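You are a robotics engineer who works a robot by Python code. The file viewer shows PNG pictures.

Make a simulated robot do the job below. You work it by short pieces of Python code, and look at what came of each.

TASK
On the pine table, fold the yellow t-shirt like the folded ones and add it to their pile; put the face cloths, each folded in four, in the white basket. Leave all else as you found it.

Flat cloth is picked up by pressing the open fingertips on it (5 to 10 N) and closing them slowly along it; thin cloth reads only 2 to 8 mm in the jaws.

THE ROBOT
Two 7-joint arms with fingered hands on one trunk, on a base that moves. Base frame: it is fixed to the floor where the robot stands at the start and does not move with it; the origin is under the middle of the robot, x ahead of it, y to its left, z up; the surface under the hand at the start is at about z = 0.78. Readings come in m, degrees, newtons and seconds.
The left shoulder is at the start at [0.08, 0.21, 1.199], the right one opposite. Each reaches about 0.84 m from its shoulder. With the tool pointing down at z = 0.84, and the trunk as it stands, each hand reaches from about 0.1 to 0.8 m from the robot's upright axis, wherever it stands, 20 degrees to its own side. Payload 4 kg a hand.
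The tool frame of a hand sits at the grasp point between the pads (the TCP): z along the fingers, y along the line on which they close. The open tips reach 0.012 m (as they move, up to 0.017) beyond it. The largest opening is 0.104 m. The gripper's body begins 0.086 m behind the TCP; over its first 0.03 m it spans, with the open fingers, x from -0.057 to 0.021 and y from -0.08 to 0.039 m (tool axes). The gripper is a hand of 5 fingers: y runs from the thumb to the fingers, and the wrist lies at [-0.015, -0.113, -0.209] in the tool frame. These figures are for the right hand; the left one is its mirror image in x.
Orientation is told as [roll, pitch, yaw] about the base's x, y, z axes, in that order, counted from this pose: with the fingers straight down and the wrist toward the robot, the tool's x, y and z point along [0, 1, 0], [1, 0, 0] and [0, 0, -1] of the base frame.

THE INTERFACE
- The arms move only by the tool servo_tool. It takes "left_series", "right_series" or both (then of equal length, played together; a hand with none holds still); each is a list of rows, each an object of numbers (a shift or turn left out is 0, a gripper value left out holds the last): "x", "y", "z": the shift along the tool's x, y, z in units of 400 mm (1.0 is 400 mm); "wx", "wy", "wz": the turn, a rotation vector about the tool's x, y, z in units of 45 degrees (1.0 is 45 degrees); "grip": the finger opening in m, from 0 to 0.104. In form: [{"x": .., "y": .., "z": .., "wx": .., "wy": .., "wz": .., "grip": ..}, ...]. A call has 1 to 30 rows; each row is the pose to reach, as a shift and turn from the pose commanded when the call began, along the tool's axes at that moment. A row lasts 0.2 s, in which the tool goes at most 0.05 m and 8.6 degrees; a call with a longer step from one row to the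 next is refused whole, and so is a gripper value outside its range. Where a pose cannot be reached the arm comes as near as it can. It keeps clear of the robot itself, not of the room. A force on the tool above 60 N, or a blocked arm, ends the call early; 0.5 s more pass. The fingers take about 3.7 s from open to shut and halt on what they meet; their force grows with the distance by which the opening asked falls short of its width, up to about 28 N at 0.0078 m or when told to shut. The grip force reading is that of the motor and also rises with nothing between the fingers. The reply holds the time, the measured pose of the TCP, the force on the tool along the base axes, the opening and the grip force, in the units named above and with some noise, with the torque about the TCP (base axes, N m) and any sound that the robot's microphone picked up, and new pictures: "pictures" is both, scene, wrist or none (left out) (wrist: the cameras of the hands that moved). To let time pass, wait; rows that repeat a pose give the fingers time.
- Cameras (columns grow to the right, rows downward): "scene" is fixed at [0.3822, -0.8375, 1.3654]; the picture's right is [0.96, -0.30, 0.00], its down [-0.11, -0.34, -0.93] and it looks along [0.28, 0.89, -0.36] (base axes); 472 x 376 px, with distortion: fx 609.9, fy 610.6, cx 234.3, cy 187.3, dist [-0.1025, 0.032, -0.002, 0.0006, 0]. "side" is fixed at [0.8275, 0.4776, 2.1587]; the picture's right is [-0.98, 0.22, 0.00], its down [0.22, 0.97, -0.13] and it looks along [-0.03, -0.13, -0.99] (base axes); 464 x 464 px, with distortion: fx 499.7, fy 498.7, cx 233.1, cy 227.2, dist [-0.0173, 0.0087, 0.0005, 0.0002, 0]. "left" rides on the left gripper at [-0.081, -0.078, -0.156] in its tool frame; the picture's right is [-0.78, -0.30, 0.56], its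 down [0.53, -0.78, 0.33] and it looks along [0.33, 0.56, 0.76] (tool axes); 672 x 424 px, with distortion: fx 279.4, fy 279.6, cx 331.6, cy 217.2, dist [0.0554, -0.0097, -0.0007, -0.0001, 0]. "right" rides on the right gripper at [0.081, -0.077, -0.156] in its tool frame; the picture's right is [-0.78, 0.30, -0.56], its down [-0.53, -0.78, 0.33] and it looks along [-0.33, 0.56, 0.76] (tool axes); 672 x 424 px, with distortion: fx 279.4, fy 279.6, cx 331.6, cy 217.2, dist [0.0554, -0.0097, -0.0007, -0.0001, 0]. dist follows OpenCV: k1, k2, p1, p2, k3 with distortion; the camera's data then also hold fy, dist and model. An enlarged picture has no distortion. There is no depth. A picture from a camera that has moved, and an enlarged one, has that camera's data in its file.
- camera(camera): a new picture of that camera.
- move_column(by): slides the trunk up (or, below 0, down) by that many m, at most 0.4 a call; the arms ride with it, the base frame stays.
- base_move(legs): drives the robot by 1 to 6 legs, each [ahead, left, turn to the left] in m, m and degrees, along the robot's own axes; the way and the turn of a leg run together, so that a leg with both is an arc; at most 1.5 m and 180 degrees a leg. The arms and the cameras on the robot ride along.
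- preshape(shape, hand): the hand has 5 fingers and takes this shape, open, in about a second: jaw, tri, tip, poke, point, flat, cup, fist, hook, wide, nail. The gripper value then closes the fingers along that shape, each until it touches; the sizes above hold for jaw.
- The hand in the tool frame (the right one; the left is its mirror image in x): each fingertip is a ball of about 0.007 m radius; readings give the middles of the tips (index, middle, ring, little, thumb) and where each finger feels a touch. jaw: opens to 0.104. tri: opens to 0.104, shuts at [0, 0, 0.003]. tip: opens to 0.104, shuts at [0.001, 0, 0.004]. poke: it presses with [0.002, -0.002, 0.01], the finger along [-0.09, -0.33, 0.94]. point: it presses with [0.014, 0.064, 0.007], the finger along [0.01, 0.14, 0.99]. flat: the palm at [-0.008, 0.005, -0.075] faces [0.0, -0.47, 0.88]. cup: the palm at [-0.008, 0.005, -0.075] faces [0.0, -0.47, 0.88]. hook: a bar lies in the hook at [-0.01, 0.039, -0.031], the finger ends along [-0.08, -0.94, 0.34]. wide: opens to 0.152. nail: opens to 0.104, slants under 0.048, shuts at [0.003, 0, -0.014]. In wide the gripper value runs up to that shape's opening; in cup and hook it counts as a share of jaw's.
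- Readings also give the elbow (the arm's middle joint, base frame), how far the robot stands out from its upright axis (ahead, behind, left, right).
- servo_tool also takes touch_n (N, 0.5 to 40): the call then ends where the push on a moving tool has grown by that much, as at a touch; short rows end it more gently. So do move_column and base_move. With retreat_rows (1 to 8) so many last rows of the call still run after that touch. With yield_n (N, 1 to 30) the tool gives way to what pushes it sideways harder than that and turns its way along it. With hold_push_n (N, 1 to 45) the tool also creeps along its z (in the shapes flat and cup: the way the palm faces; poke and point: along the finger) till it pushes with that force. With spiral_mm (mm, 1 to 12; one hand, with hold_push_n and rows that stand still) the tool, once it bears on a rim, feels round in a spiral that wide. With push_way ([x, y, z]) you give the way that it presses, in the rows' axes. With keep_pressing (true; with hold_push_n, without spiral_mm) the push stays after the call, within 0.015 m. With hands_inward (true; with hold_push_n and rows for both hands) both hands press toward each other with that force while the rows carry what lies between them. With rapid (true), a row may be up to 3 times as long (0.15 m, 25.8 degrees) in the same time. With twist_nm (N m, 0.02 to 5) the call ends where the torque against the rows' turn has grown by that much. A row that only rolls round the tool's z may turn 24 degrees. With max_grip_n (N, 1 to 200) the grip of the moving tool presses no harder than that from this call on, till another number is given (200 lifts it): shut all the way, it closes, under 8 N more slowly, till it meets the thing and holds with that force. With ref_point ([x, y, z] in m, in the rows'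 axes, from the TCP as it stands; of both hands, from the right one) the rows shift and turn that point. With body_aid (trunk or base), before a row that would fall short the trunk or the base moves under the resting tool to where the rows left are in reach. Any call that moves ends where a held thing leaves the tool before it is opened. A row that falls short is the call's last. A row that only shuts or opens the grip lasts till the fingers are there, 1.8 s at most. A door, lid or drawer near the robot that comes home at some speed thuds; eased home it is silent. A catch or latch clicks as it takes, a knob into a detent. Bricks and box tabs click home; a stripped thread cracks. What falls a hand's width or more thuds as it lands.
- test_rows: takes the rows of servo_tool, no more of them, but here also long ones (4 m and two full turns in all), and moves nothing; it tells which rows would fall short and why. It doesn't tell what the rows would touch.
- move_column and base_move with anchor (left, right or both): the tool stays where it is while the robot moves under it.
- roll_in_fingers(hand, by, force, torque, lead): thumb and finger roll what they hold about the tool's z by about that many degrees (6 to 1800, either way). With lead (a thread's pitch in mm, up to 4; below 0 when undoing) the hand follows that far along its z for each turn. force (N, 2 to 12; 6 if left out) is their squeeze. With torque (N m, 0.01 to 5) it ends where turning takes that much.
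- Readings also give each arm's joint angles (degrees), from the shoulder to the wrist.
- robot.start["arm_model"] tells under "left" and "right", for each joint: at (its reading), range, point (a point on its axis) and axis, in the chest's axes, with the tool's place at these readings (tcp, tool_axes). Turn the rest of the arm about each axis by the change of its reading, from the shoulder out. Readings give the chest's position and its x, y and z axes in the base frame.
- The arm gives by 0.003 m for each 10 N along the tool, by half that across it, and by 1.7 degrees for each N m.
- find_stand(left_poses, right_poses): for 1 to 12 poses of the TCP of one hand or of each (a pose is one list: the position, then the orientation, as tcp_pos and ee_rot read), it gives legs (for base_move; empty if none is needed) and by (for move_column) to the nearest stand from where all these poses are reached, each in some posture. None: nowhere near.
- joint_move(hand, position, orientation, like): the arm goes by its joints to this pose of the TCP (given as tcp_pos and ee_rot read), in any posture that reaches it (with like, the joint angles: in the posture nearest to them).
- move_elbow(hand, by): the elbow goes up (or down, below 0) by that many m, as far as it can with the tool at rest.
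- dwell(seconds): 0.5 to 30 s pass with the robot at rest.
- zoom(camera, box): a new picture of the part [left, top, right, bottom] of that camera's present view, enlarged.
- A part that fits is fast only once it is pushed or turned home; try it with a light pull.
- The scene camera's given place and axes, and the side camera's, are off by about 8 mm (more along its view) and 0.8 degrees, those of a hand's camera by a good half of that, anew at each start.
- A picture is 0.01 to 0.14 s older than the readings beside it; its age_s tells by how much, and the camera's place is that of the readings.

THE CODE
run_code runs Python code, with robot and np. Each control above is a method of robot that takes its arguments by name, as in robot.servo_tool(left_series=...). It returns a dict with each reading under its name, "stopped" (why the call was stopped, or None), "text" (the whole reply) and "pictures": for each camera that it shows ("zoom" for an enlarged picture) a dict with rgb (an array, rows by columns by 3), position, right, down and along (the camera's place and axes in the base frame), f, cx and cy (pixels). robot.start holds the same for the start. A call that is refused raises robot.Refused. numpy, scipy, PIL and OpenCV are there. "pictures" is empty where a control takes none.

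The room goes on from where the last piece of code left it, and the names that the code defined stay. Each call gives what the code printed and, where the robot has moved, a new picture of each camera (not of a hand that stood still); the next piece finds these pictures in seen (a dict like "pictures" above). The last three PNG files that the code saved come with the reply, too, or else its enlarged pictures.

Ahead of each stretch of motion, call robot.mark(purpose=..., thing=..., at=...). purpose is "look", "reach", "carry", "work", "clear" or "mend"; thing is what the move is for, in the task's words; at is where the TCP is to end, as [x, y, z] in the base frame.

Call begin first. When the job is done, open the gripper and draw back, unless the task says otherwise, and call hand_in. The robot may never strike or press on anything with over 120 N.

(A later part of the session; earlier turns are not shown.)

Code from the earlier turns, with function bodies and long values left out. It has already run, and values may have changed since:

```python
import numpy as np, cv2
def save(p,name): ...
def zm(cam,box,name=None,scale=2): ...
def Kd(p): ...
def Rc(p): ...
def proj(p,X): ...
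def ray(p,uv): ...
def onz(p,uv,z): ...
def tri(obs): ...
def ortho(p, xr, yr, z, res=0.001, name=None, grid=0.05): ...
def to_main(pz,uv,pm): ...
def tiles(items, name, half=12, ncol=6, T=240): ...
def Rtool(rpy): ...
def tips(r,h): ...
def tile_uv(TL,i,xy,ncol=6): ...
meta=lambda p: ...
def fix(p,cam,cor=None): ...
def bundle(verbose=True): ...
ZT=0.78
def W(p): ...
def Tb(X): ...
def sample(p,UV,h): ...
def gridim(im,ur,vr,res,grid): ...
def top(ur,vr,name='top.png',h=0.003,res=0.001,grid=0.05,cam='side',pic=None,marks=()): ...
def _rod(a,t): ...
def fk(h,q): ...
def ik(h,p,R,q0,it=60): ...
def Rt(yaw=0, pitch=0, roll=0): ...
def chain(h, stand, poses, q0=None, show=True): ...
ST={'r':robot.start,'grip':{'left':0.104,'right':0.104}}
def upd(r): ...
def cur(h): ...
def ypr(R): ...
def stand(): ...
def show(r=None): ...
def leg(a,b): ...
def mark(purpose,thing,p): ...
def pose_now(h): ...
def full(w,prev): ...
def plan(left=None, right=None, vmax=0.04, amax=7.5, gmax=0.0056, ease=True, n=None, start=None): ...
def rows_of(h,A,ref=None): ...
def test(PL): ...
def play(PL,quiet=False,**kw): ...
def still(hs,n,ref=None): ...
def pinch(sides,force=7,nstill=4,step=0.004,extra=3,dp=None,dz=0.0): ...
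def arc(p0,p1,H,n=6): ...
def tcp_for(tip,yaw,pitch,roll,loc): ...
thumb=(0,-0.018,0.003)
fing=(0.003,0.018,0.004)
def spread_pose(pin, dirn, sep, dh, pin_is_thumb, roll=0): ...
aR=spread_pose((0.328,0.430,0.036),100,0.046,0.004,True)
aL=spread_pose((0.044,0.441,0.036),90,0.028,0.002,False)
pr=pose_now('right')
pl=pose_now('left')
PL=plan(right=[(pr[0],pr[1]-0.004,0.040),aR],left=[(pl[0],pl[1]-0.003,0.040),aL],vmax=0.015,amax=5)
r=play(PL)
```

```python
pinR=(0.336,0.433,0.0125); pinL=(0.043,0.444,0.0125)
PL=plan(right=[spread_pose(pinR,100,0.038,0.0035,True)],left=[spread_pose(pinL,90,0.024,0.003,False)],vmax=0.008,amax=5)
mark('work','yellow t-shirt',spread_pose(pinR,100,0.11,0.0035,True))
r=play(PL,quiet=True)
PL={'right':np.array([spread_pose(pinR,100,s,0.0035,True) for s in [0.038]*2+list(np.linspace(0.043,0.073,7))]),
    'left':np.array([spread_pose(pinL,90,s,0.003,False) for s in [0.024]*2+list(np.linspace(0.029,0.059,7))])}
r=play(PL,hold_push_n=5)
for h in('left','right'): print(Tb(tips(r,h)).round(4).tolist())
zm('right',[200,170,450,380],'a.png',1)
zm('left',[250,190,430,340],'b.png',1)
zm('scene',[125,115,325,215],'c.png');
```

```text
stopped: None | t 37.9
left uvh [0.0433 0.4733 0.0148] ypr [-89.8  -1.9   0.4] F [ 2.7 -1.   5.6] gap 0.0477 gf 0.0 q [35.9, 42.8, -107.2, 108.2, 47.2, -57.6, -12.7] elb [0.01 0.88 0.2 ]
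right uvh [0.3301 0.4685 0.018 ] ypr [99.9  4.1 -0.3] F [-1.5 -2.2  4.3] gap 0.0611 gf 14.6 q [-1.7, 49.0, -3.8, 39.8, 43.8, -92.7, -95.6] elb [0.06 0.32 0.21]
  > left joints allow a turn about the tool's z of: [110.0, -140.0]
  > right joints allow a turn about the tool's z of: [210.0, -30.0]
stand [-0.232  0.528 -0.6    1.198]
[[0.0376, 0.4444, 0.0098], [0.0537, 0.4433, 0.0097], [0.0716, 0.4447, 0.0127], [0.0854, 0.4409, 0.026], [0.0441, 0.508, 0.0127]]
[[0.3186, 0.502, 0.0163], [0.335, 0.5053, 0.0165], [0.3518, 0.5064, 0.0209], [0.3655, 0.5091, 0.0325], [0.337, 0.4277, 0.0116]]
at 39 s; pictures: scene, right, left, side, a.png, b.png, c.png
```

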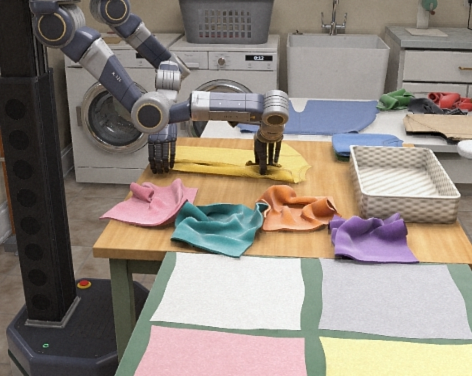

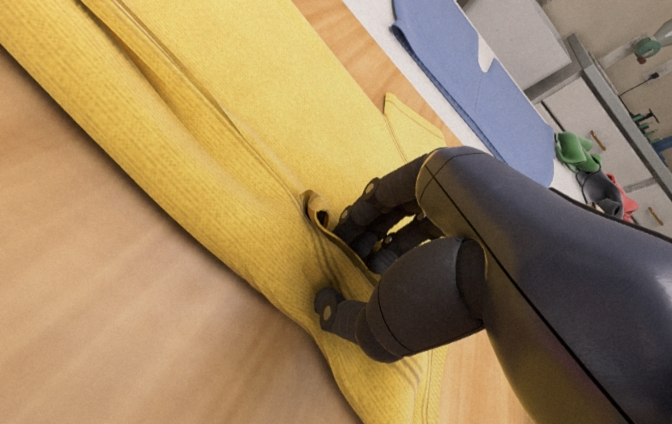

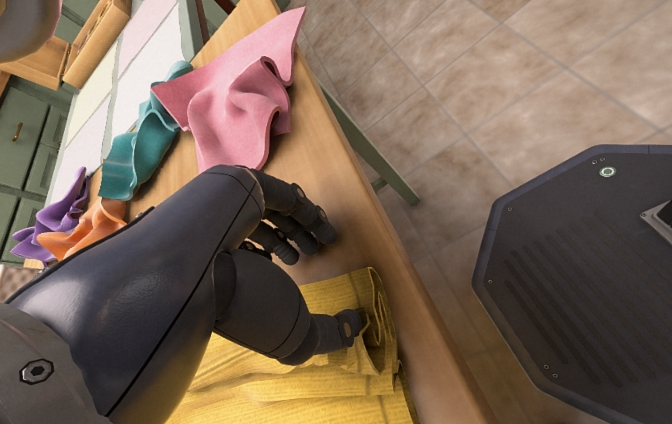

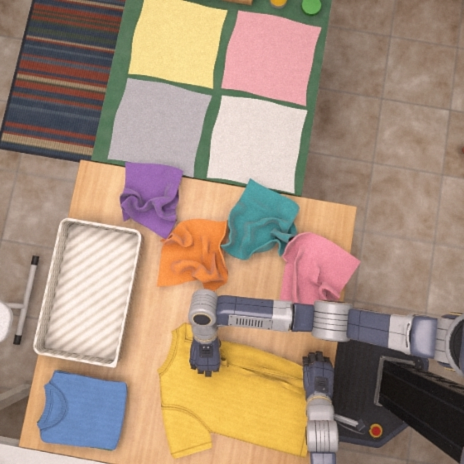

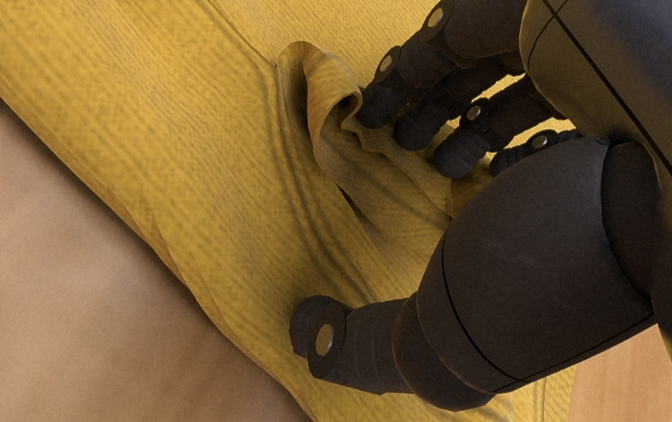

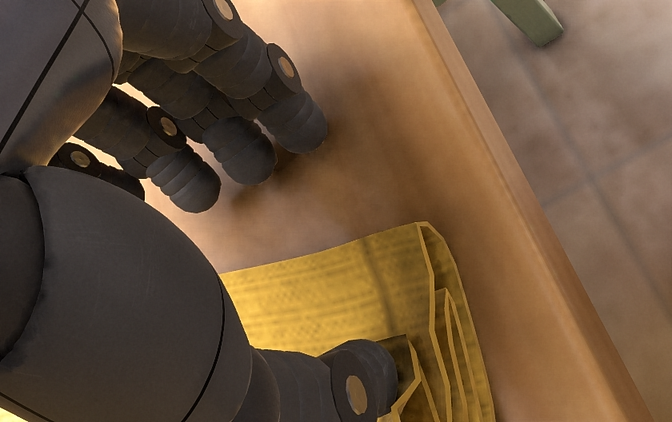

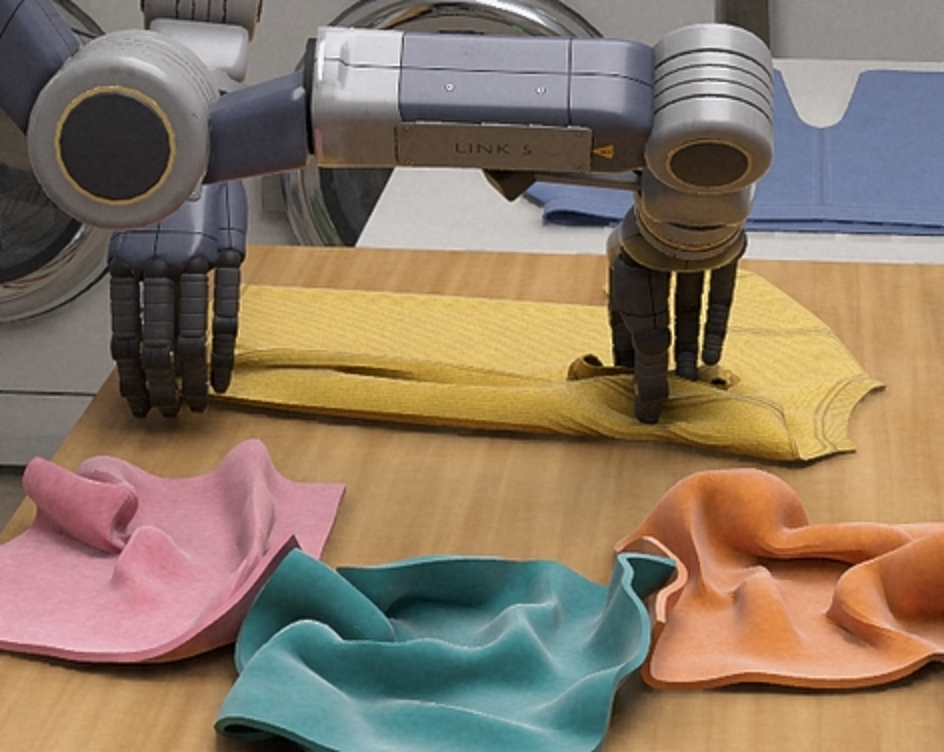

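```python
top((-0.03,0.52),(0.30,0.82),'a.png',res=0.0006)
top((-0.02,0.16),(0.42,0.64),'b.png',res=0.0003,cam='left',h=0.008,grid=0.025,marks=Tb(tips(r,'left')))
top((0.22,0.46),(0.39,0.60),'c.png',res=0.0003,cam='right',h=0.01,grid=0.025,marks=Tb(tips(r,'right')))
print(r['left_fingertips'],r['right_fingertips'])
```

```text
[[-0.0058, 0.029, 0.004], [0.0103, 0.0302, 0.0042], [0.0282, 0.0288, 0.0013], [0.0421, 0.0322, -0.012], [0.0009, -0.0346, 0.0033]] [[0.0056, 0.0347, 0.0042], [-0.0112, 0.0352, 0.0041], [-0.0279, 0.0337, -0.0003], [-0.0419, 0.0348, -0.0118], [0.0002, -0.0418, 0.0034]]
at 39 s; pictures: a.png, b.png, c.png
```

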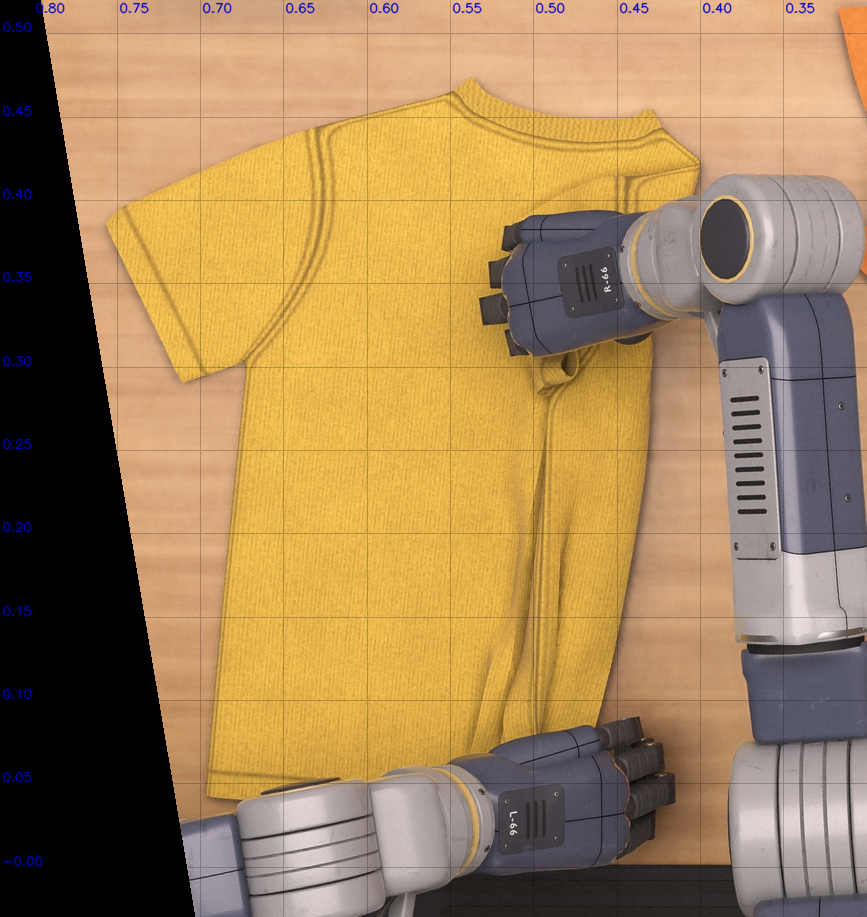

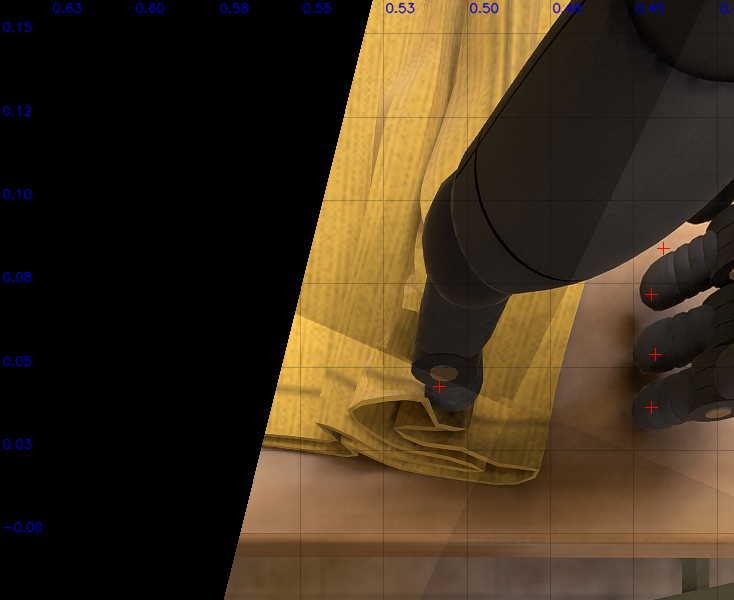

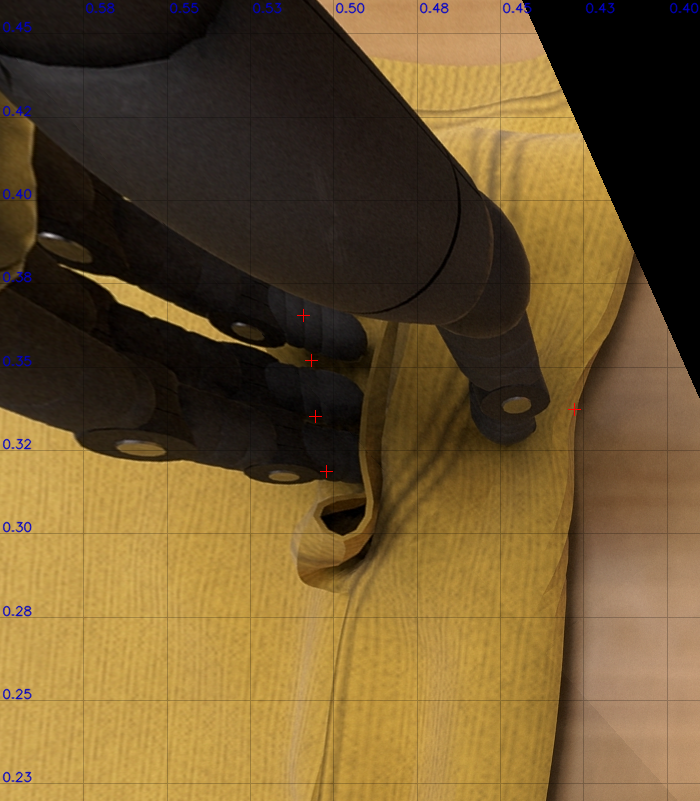

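```python
pr=pose_now('right')
pitchR=lambda sep,dh: np.degrees(np.arcsin((dh+0.0016)/sep))
A=[]
n=9
for i in range(1,n+1):
    s=0.073+(0.116-0.073)*i/n; q=spread_pose(pinR,100,s,0.0055,True); q=np.array(q); q[:2]=pr[:2]+np.array([0,0.002])*i/n; A.append(q)
B=[]
for i in range(1,n+1):
    f=i/n; s=0.059+(0.026-0.059)*f; dh=-0.003+0.011*min(1,f*2)
    B.append(spread_pose((0.044,0.508-0.047*f,0.0127),-90,s,dh,True))
mark('work','yellow t-shirt',A[-1])
r=play({'right':np.array(A),'left':np.array(B)})
for h in('left','right'): print(Tb(tips(r,h)).round(4).tolist())
top((-0.02,0.16),(0.40,0.62),'b.png',res=0.0003,cam='left',h=0.008,grid=0.025,marks=Tb(tips(r,'left')))
top((0.22,0.46),(0.39,0.60),'a.png',res=0.0003,cam='right',h=0.01,grid=0.025,marks=Tb(tips(r,'right')))
zm('scene',[125,115,325,215],'c.png');
```

```text
stopped: None | t 41.6
left uvh [0.0445 0.4502 0.0186] ypr [-90.   21.8  -0.1] F [ 1.   0.1 -0.1] gap 0.0136 gf 0.1 q [52.9, 42.8, -121.3, 104.0, 73.8, -28.6, -44.9] elb [-0.03  0.92  0.2 ]
right uvh [0.3301 0.4705 0.018 ] ypr [99.9  3.3  0.1] F [1.4 1.2 2.3] gap 0.1003 gf 0.1 q [-2.1, 49.3, -4.1, 39.8, 43.3, -92.6, -94.8] elb [0.07 0.32 0.21]
  > left joints allow a turn about the tool's z of: [260.0, -40.0]
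  > right joints allow a turn about the tool's z of: [210.0, -20.0]
stand [-0.232  0.528 -0.6    1.198]
[[0.0381, 0.4403, 0.0196], [0.0555, 0.4372, 0.0209], [0.0712, 0.4406, 0.0214], [0.0873, 0.4437, 0.0336], [0.0433, 0.4559, 0.0161]]
[[0.3142, 0.5259, 0.0179], [0.3307, 0.5294, 0.0173], [0.3473, 0.533, 0.0213], [0.3624, 0.532, 0.0408], [0.3393, 0.4131, 0.0122]]
at 44 s; pictures: scene, right, left, side, b.png, a.png, c.png
```

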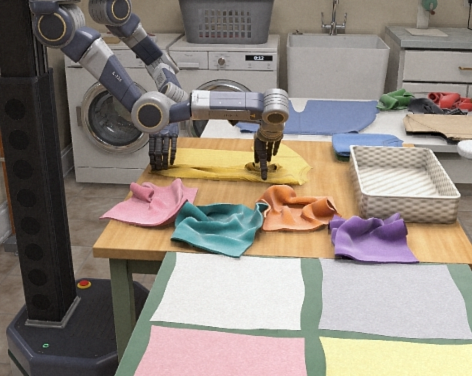

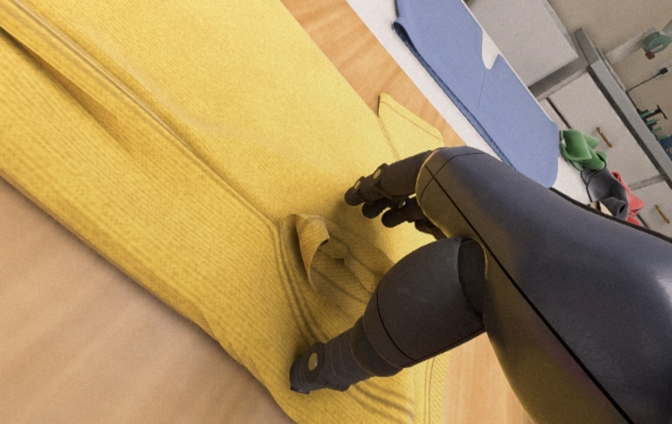

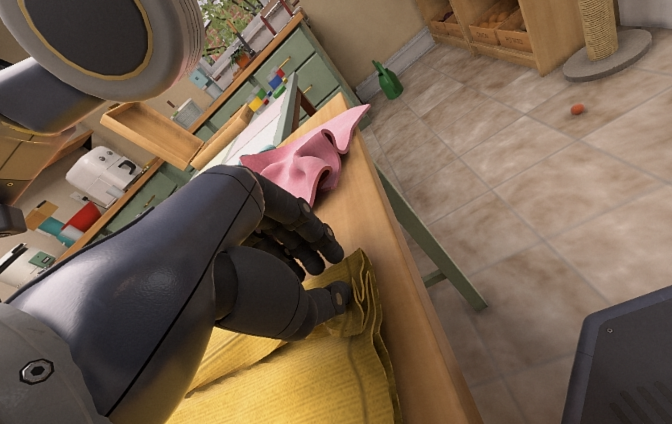

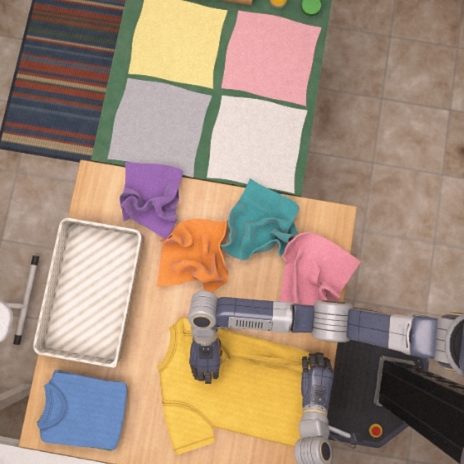

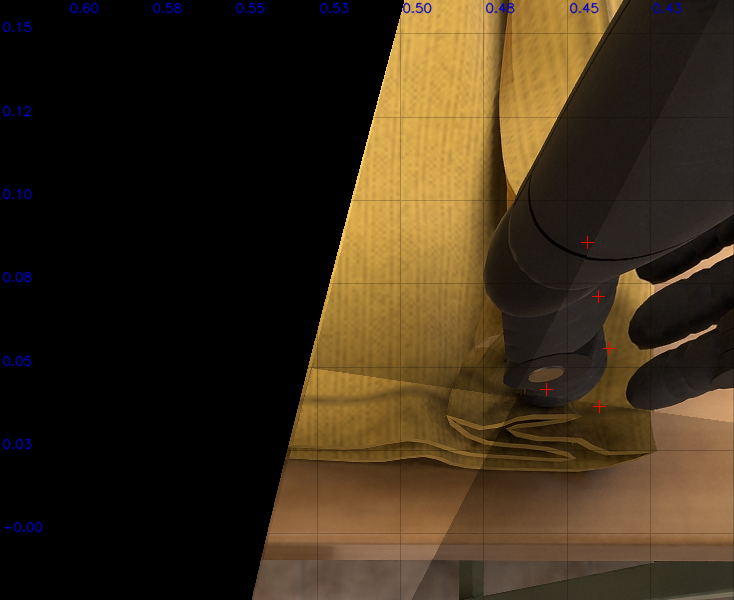

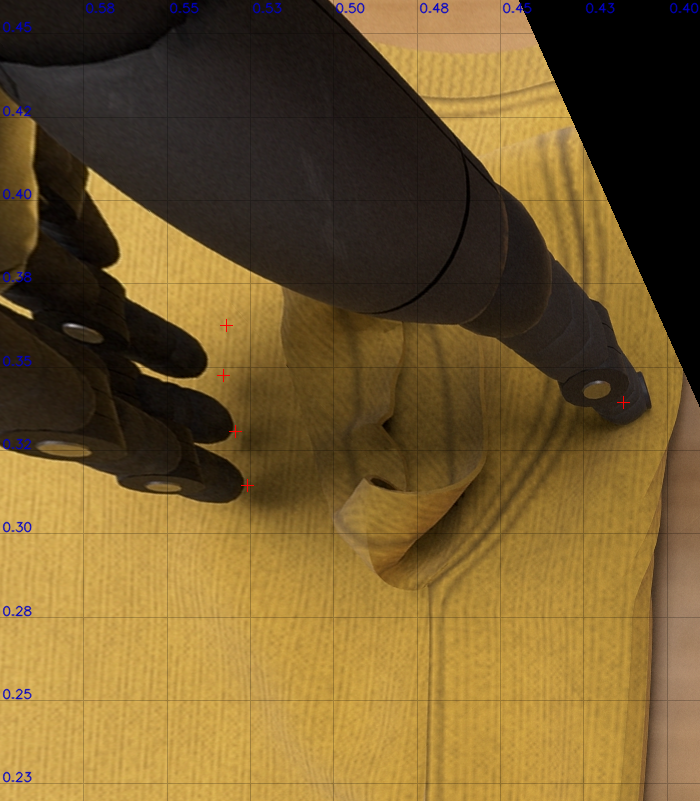

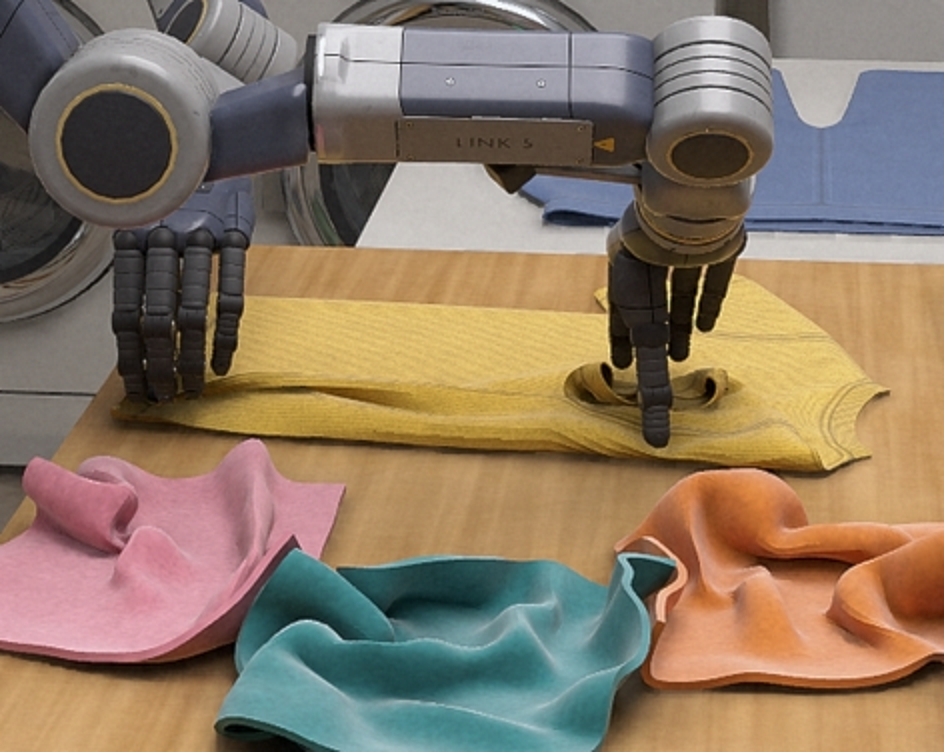

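```python
pinL=(0.044,0.434,0.0105)
pr=pose_now('right')
mark('work','yellow t-shirt',(0.37,0.47,0.07))
PL=plan(right=[(pr[0],pr[1],0.05,98,2,0,0.09),(0.375,0.465,0.075,85,0,0,0.05)],
        left=[spread_pose((0.044,0.436,0.0155),90,0.023,0.000,False),spread_pose(pinL,90,0.024,0.0048,False)],vmax=0.015,amax=5)
r=play(PL,quiet=True)
PL={'left':np.array([spread_pose(pinL,90,s,0.0048,False) for s in list(np.linspace(0.028,0.058,8))])}
r=play(PL)
for h in('left',): print(Tb(tips(r,h)).round(4).tolist())
top((-0.02,0.16),(0.40,0.62),'b.png',res=0.0003,cam='left',h=0.008,grid=0.025,marks=Tb(tips(r,'left')))
top((0.24,0.46),(0.37,0.58),'a.png',res=0.0003,cam='right',h=0.012,grid=0.025)
zm('scene',[230,135,310,190],'c.png');
```

```text
stopped: None | t 49.5
left uvh [0.044  0.463  0.0162] ypr [-90.   -3.4  -0.3] F [ 1.9 -0.1  1.3] gap 0.0437 gf 0.1 q [31.1, 41.5, -102.9, 106.4, 47.1, -61.0, -12.0] elb [0.02 0.86 0.2 ]
right uvh [0.3754 0.4654 0.0752] ypr [85.3  0.2  0. ] F [-0.2 -0.5 -1.1] gap 0.0494 gf 0.1 q [-2.5, 54.7, -3.0, 42.6, 39.1, -90.1, -78.6] elb [0.08 0.33 0.23]
  > left joints allow a turn about the tool's z of: [100.0, -110.0]
stand [-0.232  0.528 -0.6    1.198]
[[0.0381, 0.4349, 0.0115], [0.0551, 0.4342, 0.0102], [0.0704, 0.4342, 0.0127], [0.087, 0.4315, 0.0258], [0.0437, 0.494, 0.0152]]
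at 50 s; pictures: scene, right, left, side, b.png, a.png, c.png
```

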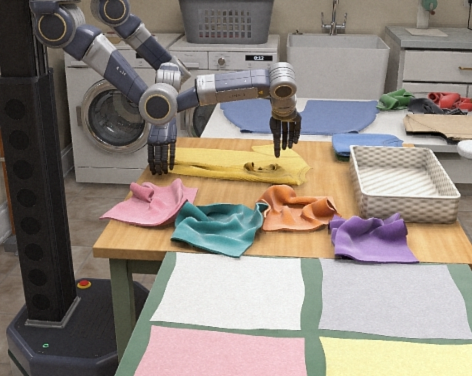

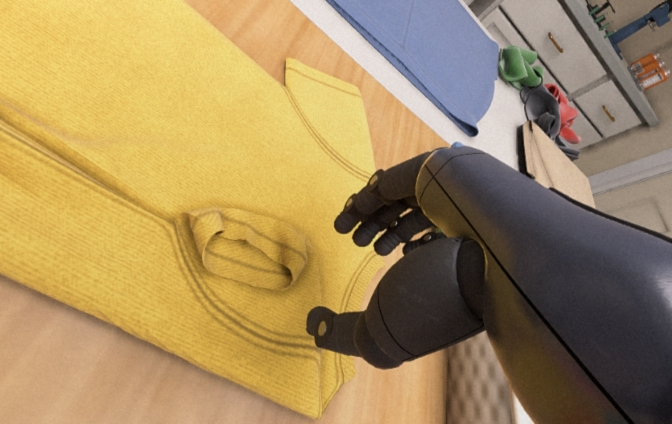

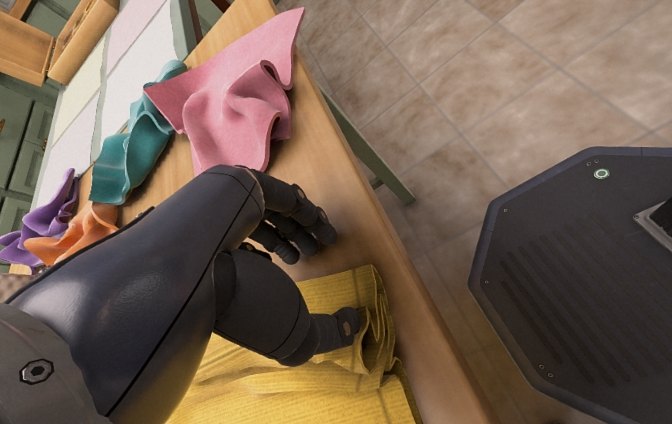

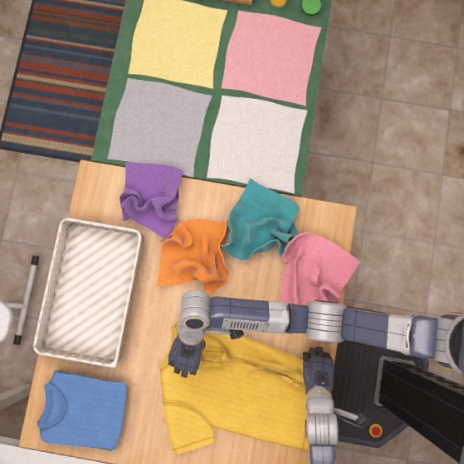

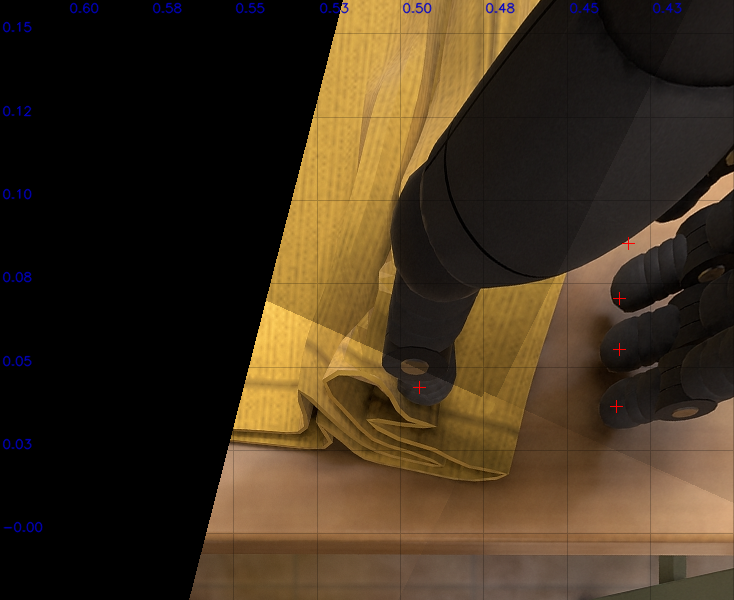

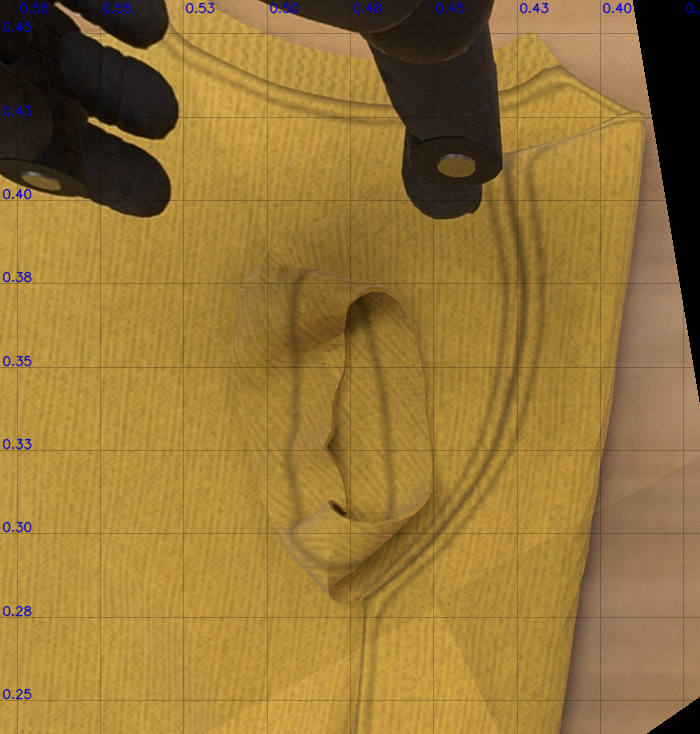

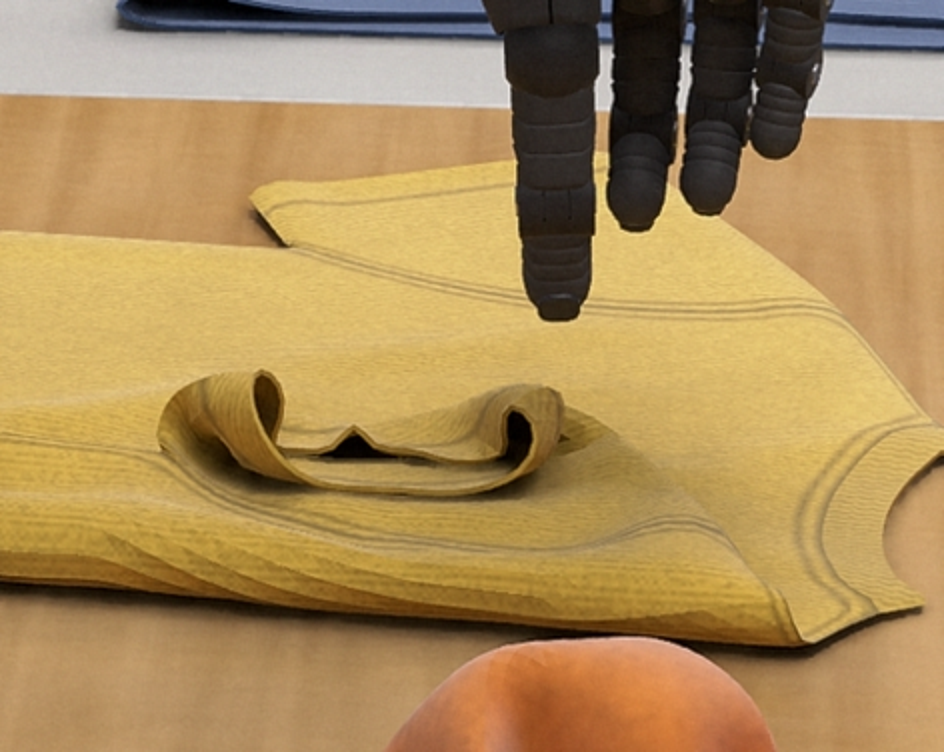

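```python
B=[]
n=8
for i in range(1,n+1):
    f=i/n; dh=-0.004+0.014*min(1,f*3)
    B.append(spread_pose((0.045,0.494-0.066*f,0.0145),-90,0.058,dh,True))
mark('mend','yellow t-shirt',B[-1])
r=play({'left':np.array(B)})
Z={}
def zz(key,cam,box,name,scale=1):
    Z[key]=(fix(zm(cam,box,name,scale),cam),scale); return Z[key][0]
def T3(**k):
    X,e=tri([(Z[a][0],(np.array(uv,float)+0.5)/Z[a][1]-0.5) for a,uv in k.items()]); print(Tb(X).round(4),e); return Tb(X)
def OH(key,uv,h): return Tb(onz(Z[key][0],[(np.array(uv,float)+0.5)/Z[key][1]-0.5],ZT+h))[0]
zz('r','right',[170,190,330,300],'a.png',2); zz('s','scene',[230,135,310,190],'b.png',2)
top((-0.03,0.52),(0.30,0.82),'c.png',res=0.0006)
```

```text
stopped: None | t 51.6
left uvh [0.0444 0.4004 0.0233] ypr [-90.1  11.7  -0.1] F [1.9 0.1 2.6] gap 0.0419 gf 0.0 q [30.7, 35.8, -102.2, 101.5, 49.6, -45.5, -19.8] elb [-0.    0.85  0.18]
right uvh [0.3754 0.4655 0.0753] ypr [85.3  0.2  0. ] F [-0.4 -0.5 -0.1] gap 0.0494 gf 0.0 q [-2.5, 54.7, -3.0, 42.6, 39.1, -90.1, -78.6] elb [0.08 0.33 0.23]
  > left joints allow a turn about the tool's z of: [90.0, -130.0]
stand [-0.232  0.528 -0.6    1.198]
at 52 s; pictures: scene, left, side, a.png, b.png, c.png
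```

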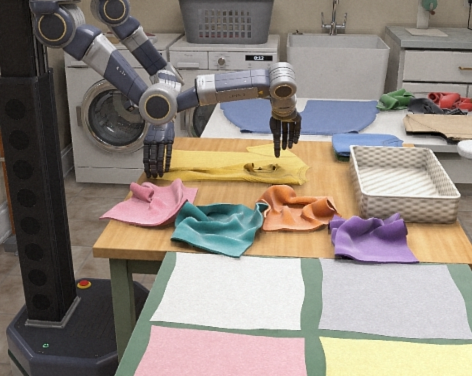

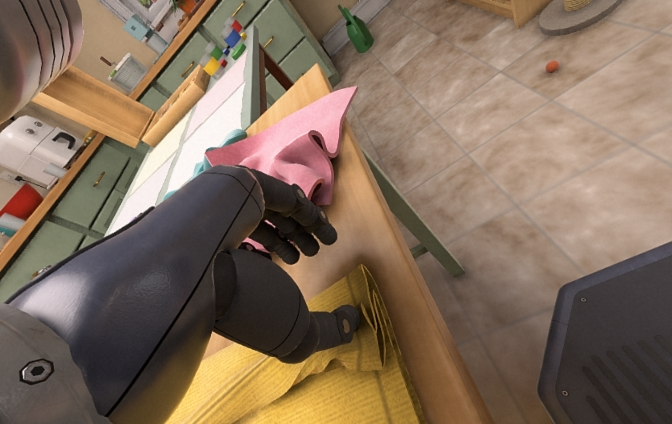

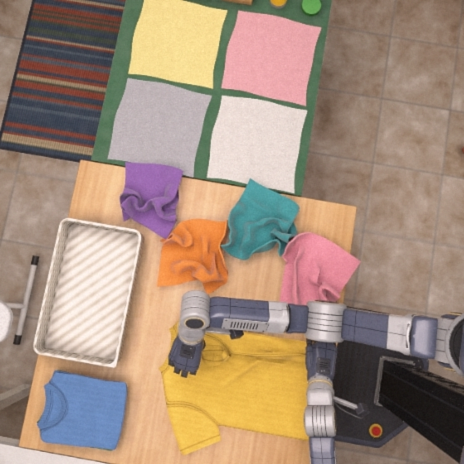

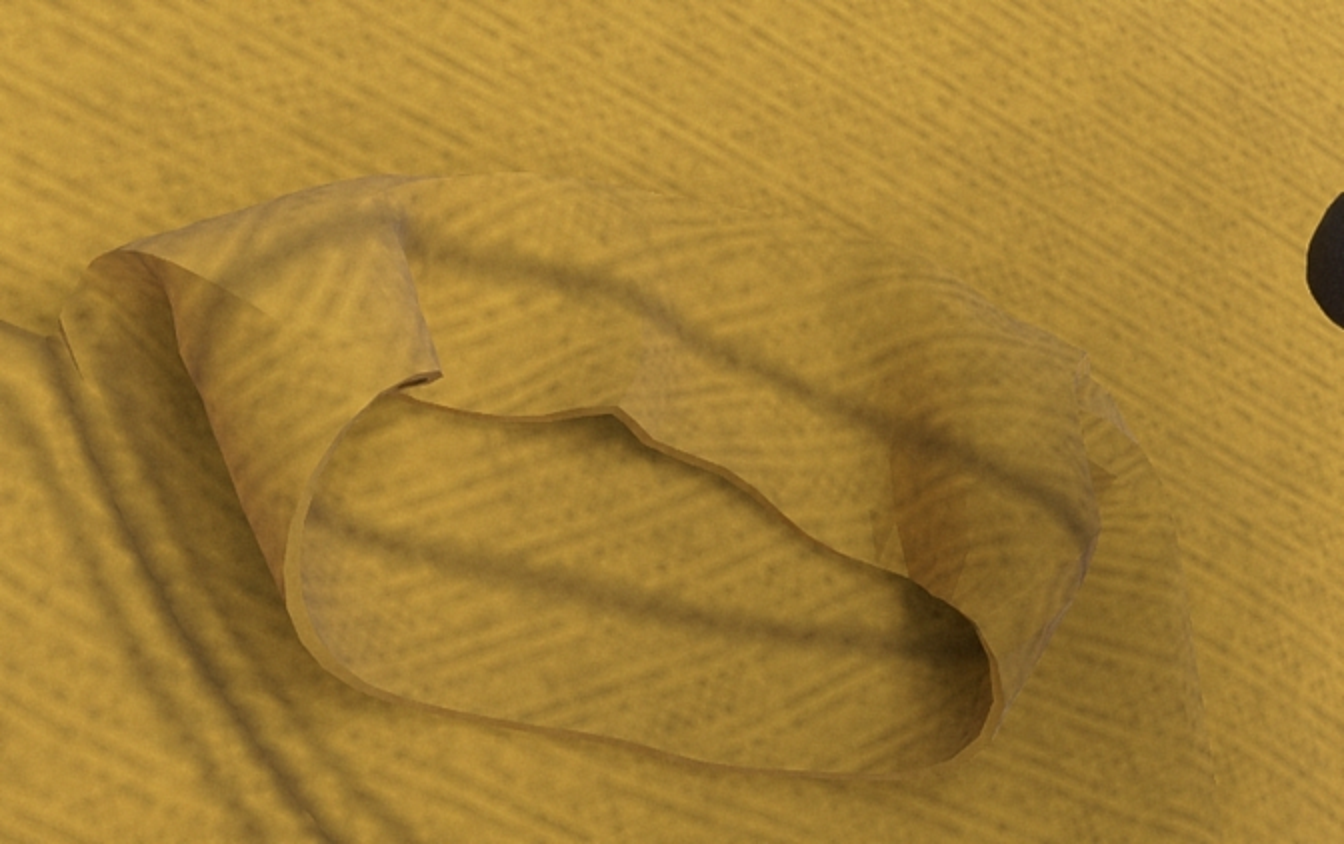

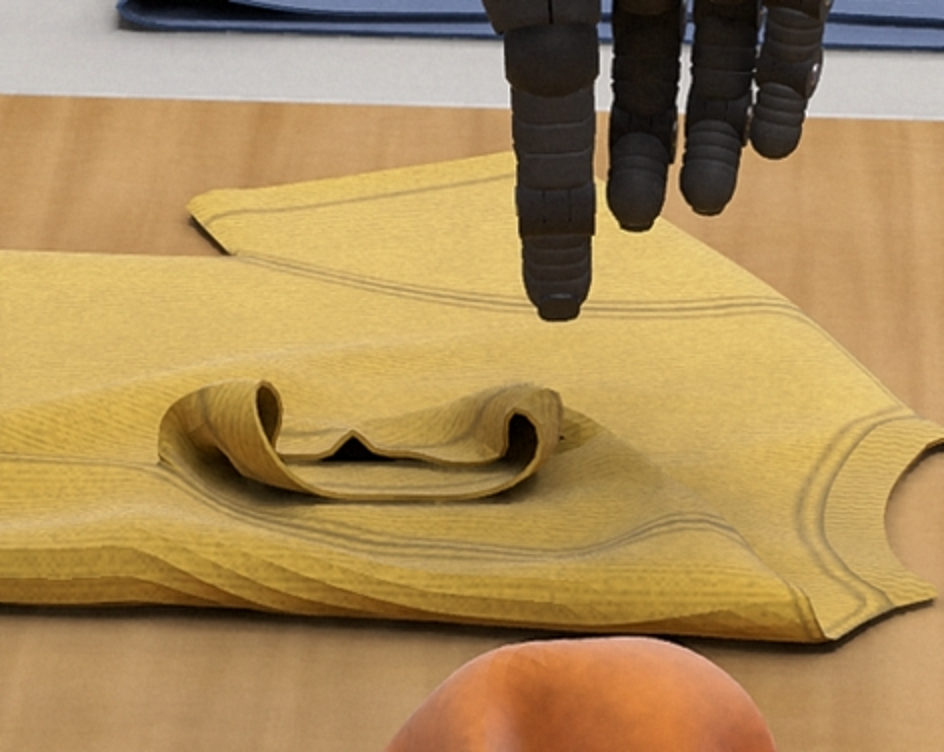

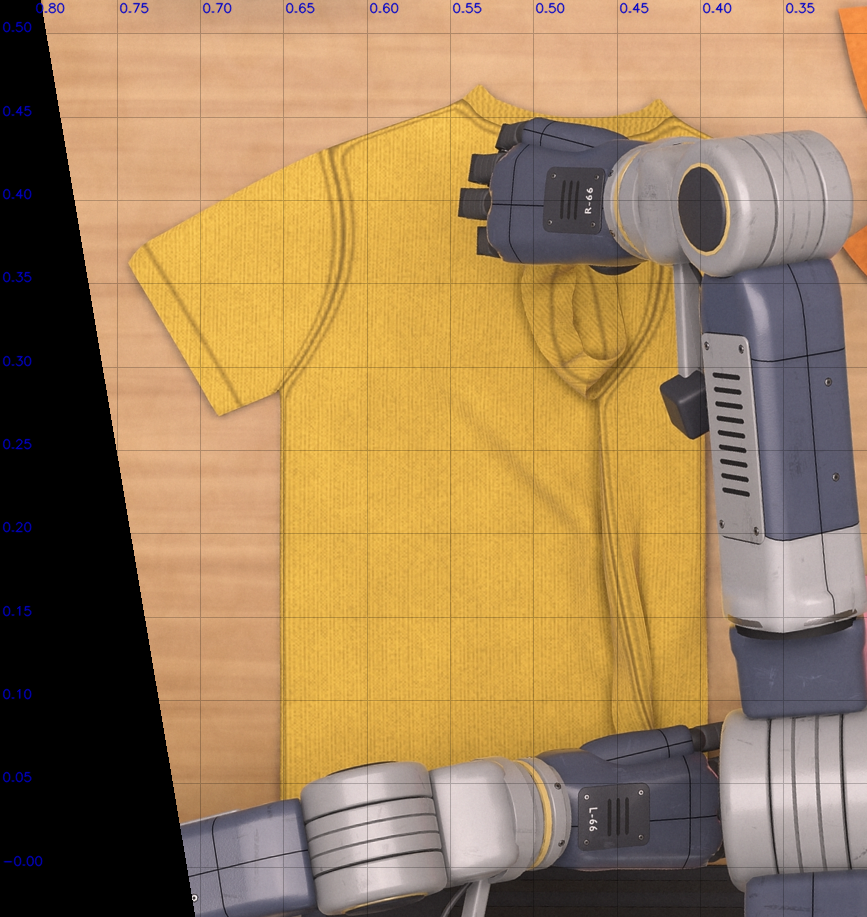

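```python
T3(r=(992,660),s=(522,412)); T3(r=(437,376),s=(268,382)); T3(r=(615,410),s=(353,432)); T3(r=(1085,355),s=(552,390)); T3(r=(935,765),s=(520,475)); T3(r=(905,578),s=(495,458))
st_=stand()
chain('right',st_,[(0.37,0.465,0.024,85,0),(0.37,0.465,0.024,10,0,10),(0.36,0.50,0.05,10,0,-15),(0.355,0.54,0.03,10,0,-48)],q0=ST['r']['right_joint angles']);
```

```text
[0.3655 0.4658 0.0293] [np.float64(0.0002), np.float64(0.0002)]
[0.3073 0.466  0.0347] [np.float64(0.0005), np.float64(0.0005)]
[0.3256 0.4762 0.0192] [np.float64(0.0006), np.float64(0.0006)]
[0.37   0.505  0.0203] [np.float64(0.0019), np.float64(0.0019)]
[0.3667 0.4576 0.0174] [np.float64(0.0011), np.float64(0.0011)]
[0.3594 0.475  0.0146] [np.float64(0.0001), np.float64(0.0001)]
right (0.37, 0.465, 0.024, 85, 0) err 0.000 margin 31 [  1.  55. -17.  33.  50. -80. -82.] elb [0.08 0.31 0.23] wr [0.38 0.35 0.23]
right (0.37, 0.465, 0.024, 10, 0, 10) err 0.000 margin 52 [ -2.  32. -15.  69.  13. -63.   8.] elb [-0.01  0.32  0.15] wr [0.27 0.39 0.23]
right (0.36, 0.5, 0.05, 10, 0, -15) err 0.000 margin 41 [-16.  37. -20.  68. -15. -74.  20.] elb [0.01 0.35 0.17] wr [0.24 0.52 0.26]
right (0.355, 0.54, 0.03, 10, 0, -48) err 0.000 margin 31 [-37.  49. -21.  33. -42. -79.  32.] elb [0.02 0.44 0.21] wr [0.22 0.66 0.18]
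at 52 s; pictures: none, as the robot has not moved
```

```python
PL=plan(left=[(0.05,0.42,0.065,-85,8,0,0.036),(0.16,0.60,0.11,-55,3,0,0.028),(0.32,0.53,0.085,-25,0,0,0.026),(0.367,0.476,0.052,-12,0,0,0.026)],
        right=[(0.37,0.42,0.10,83,0,0,0.046),(0.28,0.30,0.13,75,0,0,0.042),(0.13,0.32,0.13,70,0,0,0.04),(0.06,0.36,0.12,70,0,0,0.04)])
test(PL)
mark('reach','yellow t-shirt',(0.367,0.476,0.026))
r=play(PL)
print(Tb(tips(r,'left')).round(4).tolist())
zz('l','left',[250,170,450,350],'a.png',2); zz('s','scene',[230,135,310,190],'b.png',2)
top((-0.03,0.52),(0.30,0.82),'c.png',res=0.0006)
```

```text
rows 16 | every row is in reach
left fingertips at the last pose, as now bent (base frame): [[0.967, 0.604, 0.829], [0.977, 0.617, 0.829], [0.987, 0.63, 0.833], [0.997, 0.643, 0.846], [0.923, 0.642, 0.83]]
right fingertips at the last pose, as now bent (base frame): [[0.636, 0.664, 0.896], [0.649, 0.652, 0.896], [0.662, 0.641, 0.9], [0.674, 0.633, 0.912], [0.597, 0.612, 0.897]]
stopped: None | t 55.9
left uvh [0.3673 0.476  0.0524] ypr [-12.1   0.3  -0.1] F [ 0.7  1.9 -0.1] gap 0.0269 gf 0.1 q [2.8, 55.9, -69.4, 63.9, 23.7, -64.2, 48.6] elb [0.1  0.77 0.24]
right uvh [0.0598 0.3606 0.1197] ypr [69.8 -0.1  0.2] F [ 2.5 -0.4  1.9] gap 0.041 gf 0.0 q [107.0, 8.8, -90.4, 130.5, 52.3, -115.3, -56.4] elb [-0.18  0.28  0.12]
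  > left joints allow a turn about the tool's z of: [90.0, -70.0]
  > right joints allow a turn about the tool's z of: [0.0, -210.0]
stand [-0.232  0.528 -0.6    1.199]
[[0.3855, 0.4654, 0.0495], [0.3892, 0.483, 0.0484], [0.3937, 0.4983, 0.0521], [0.398, 0.5128, 0.0638], [0.3467, 0.4798, 0.0494]]
at 56 s; pictures: scene, right, left, side, a.png, b.png, c.png
```

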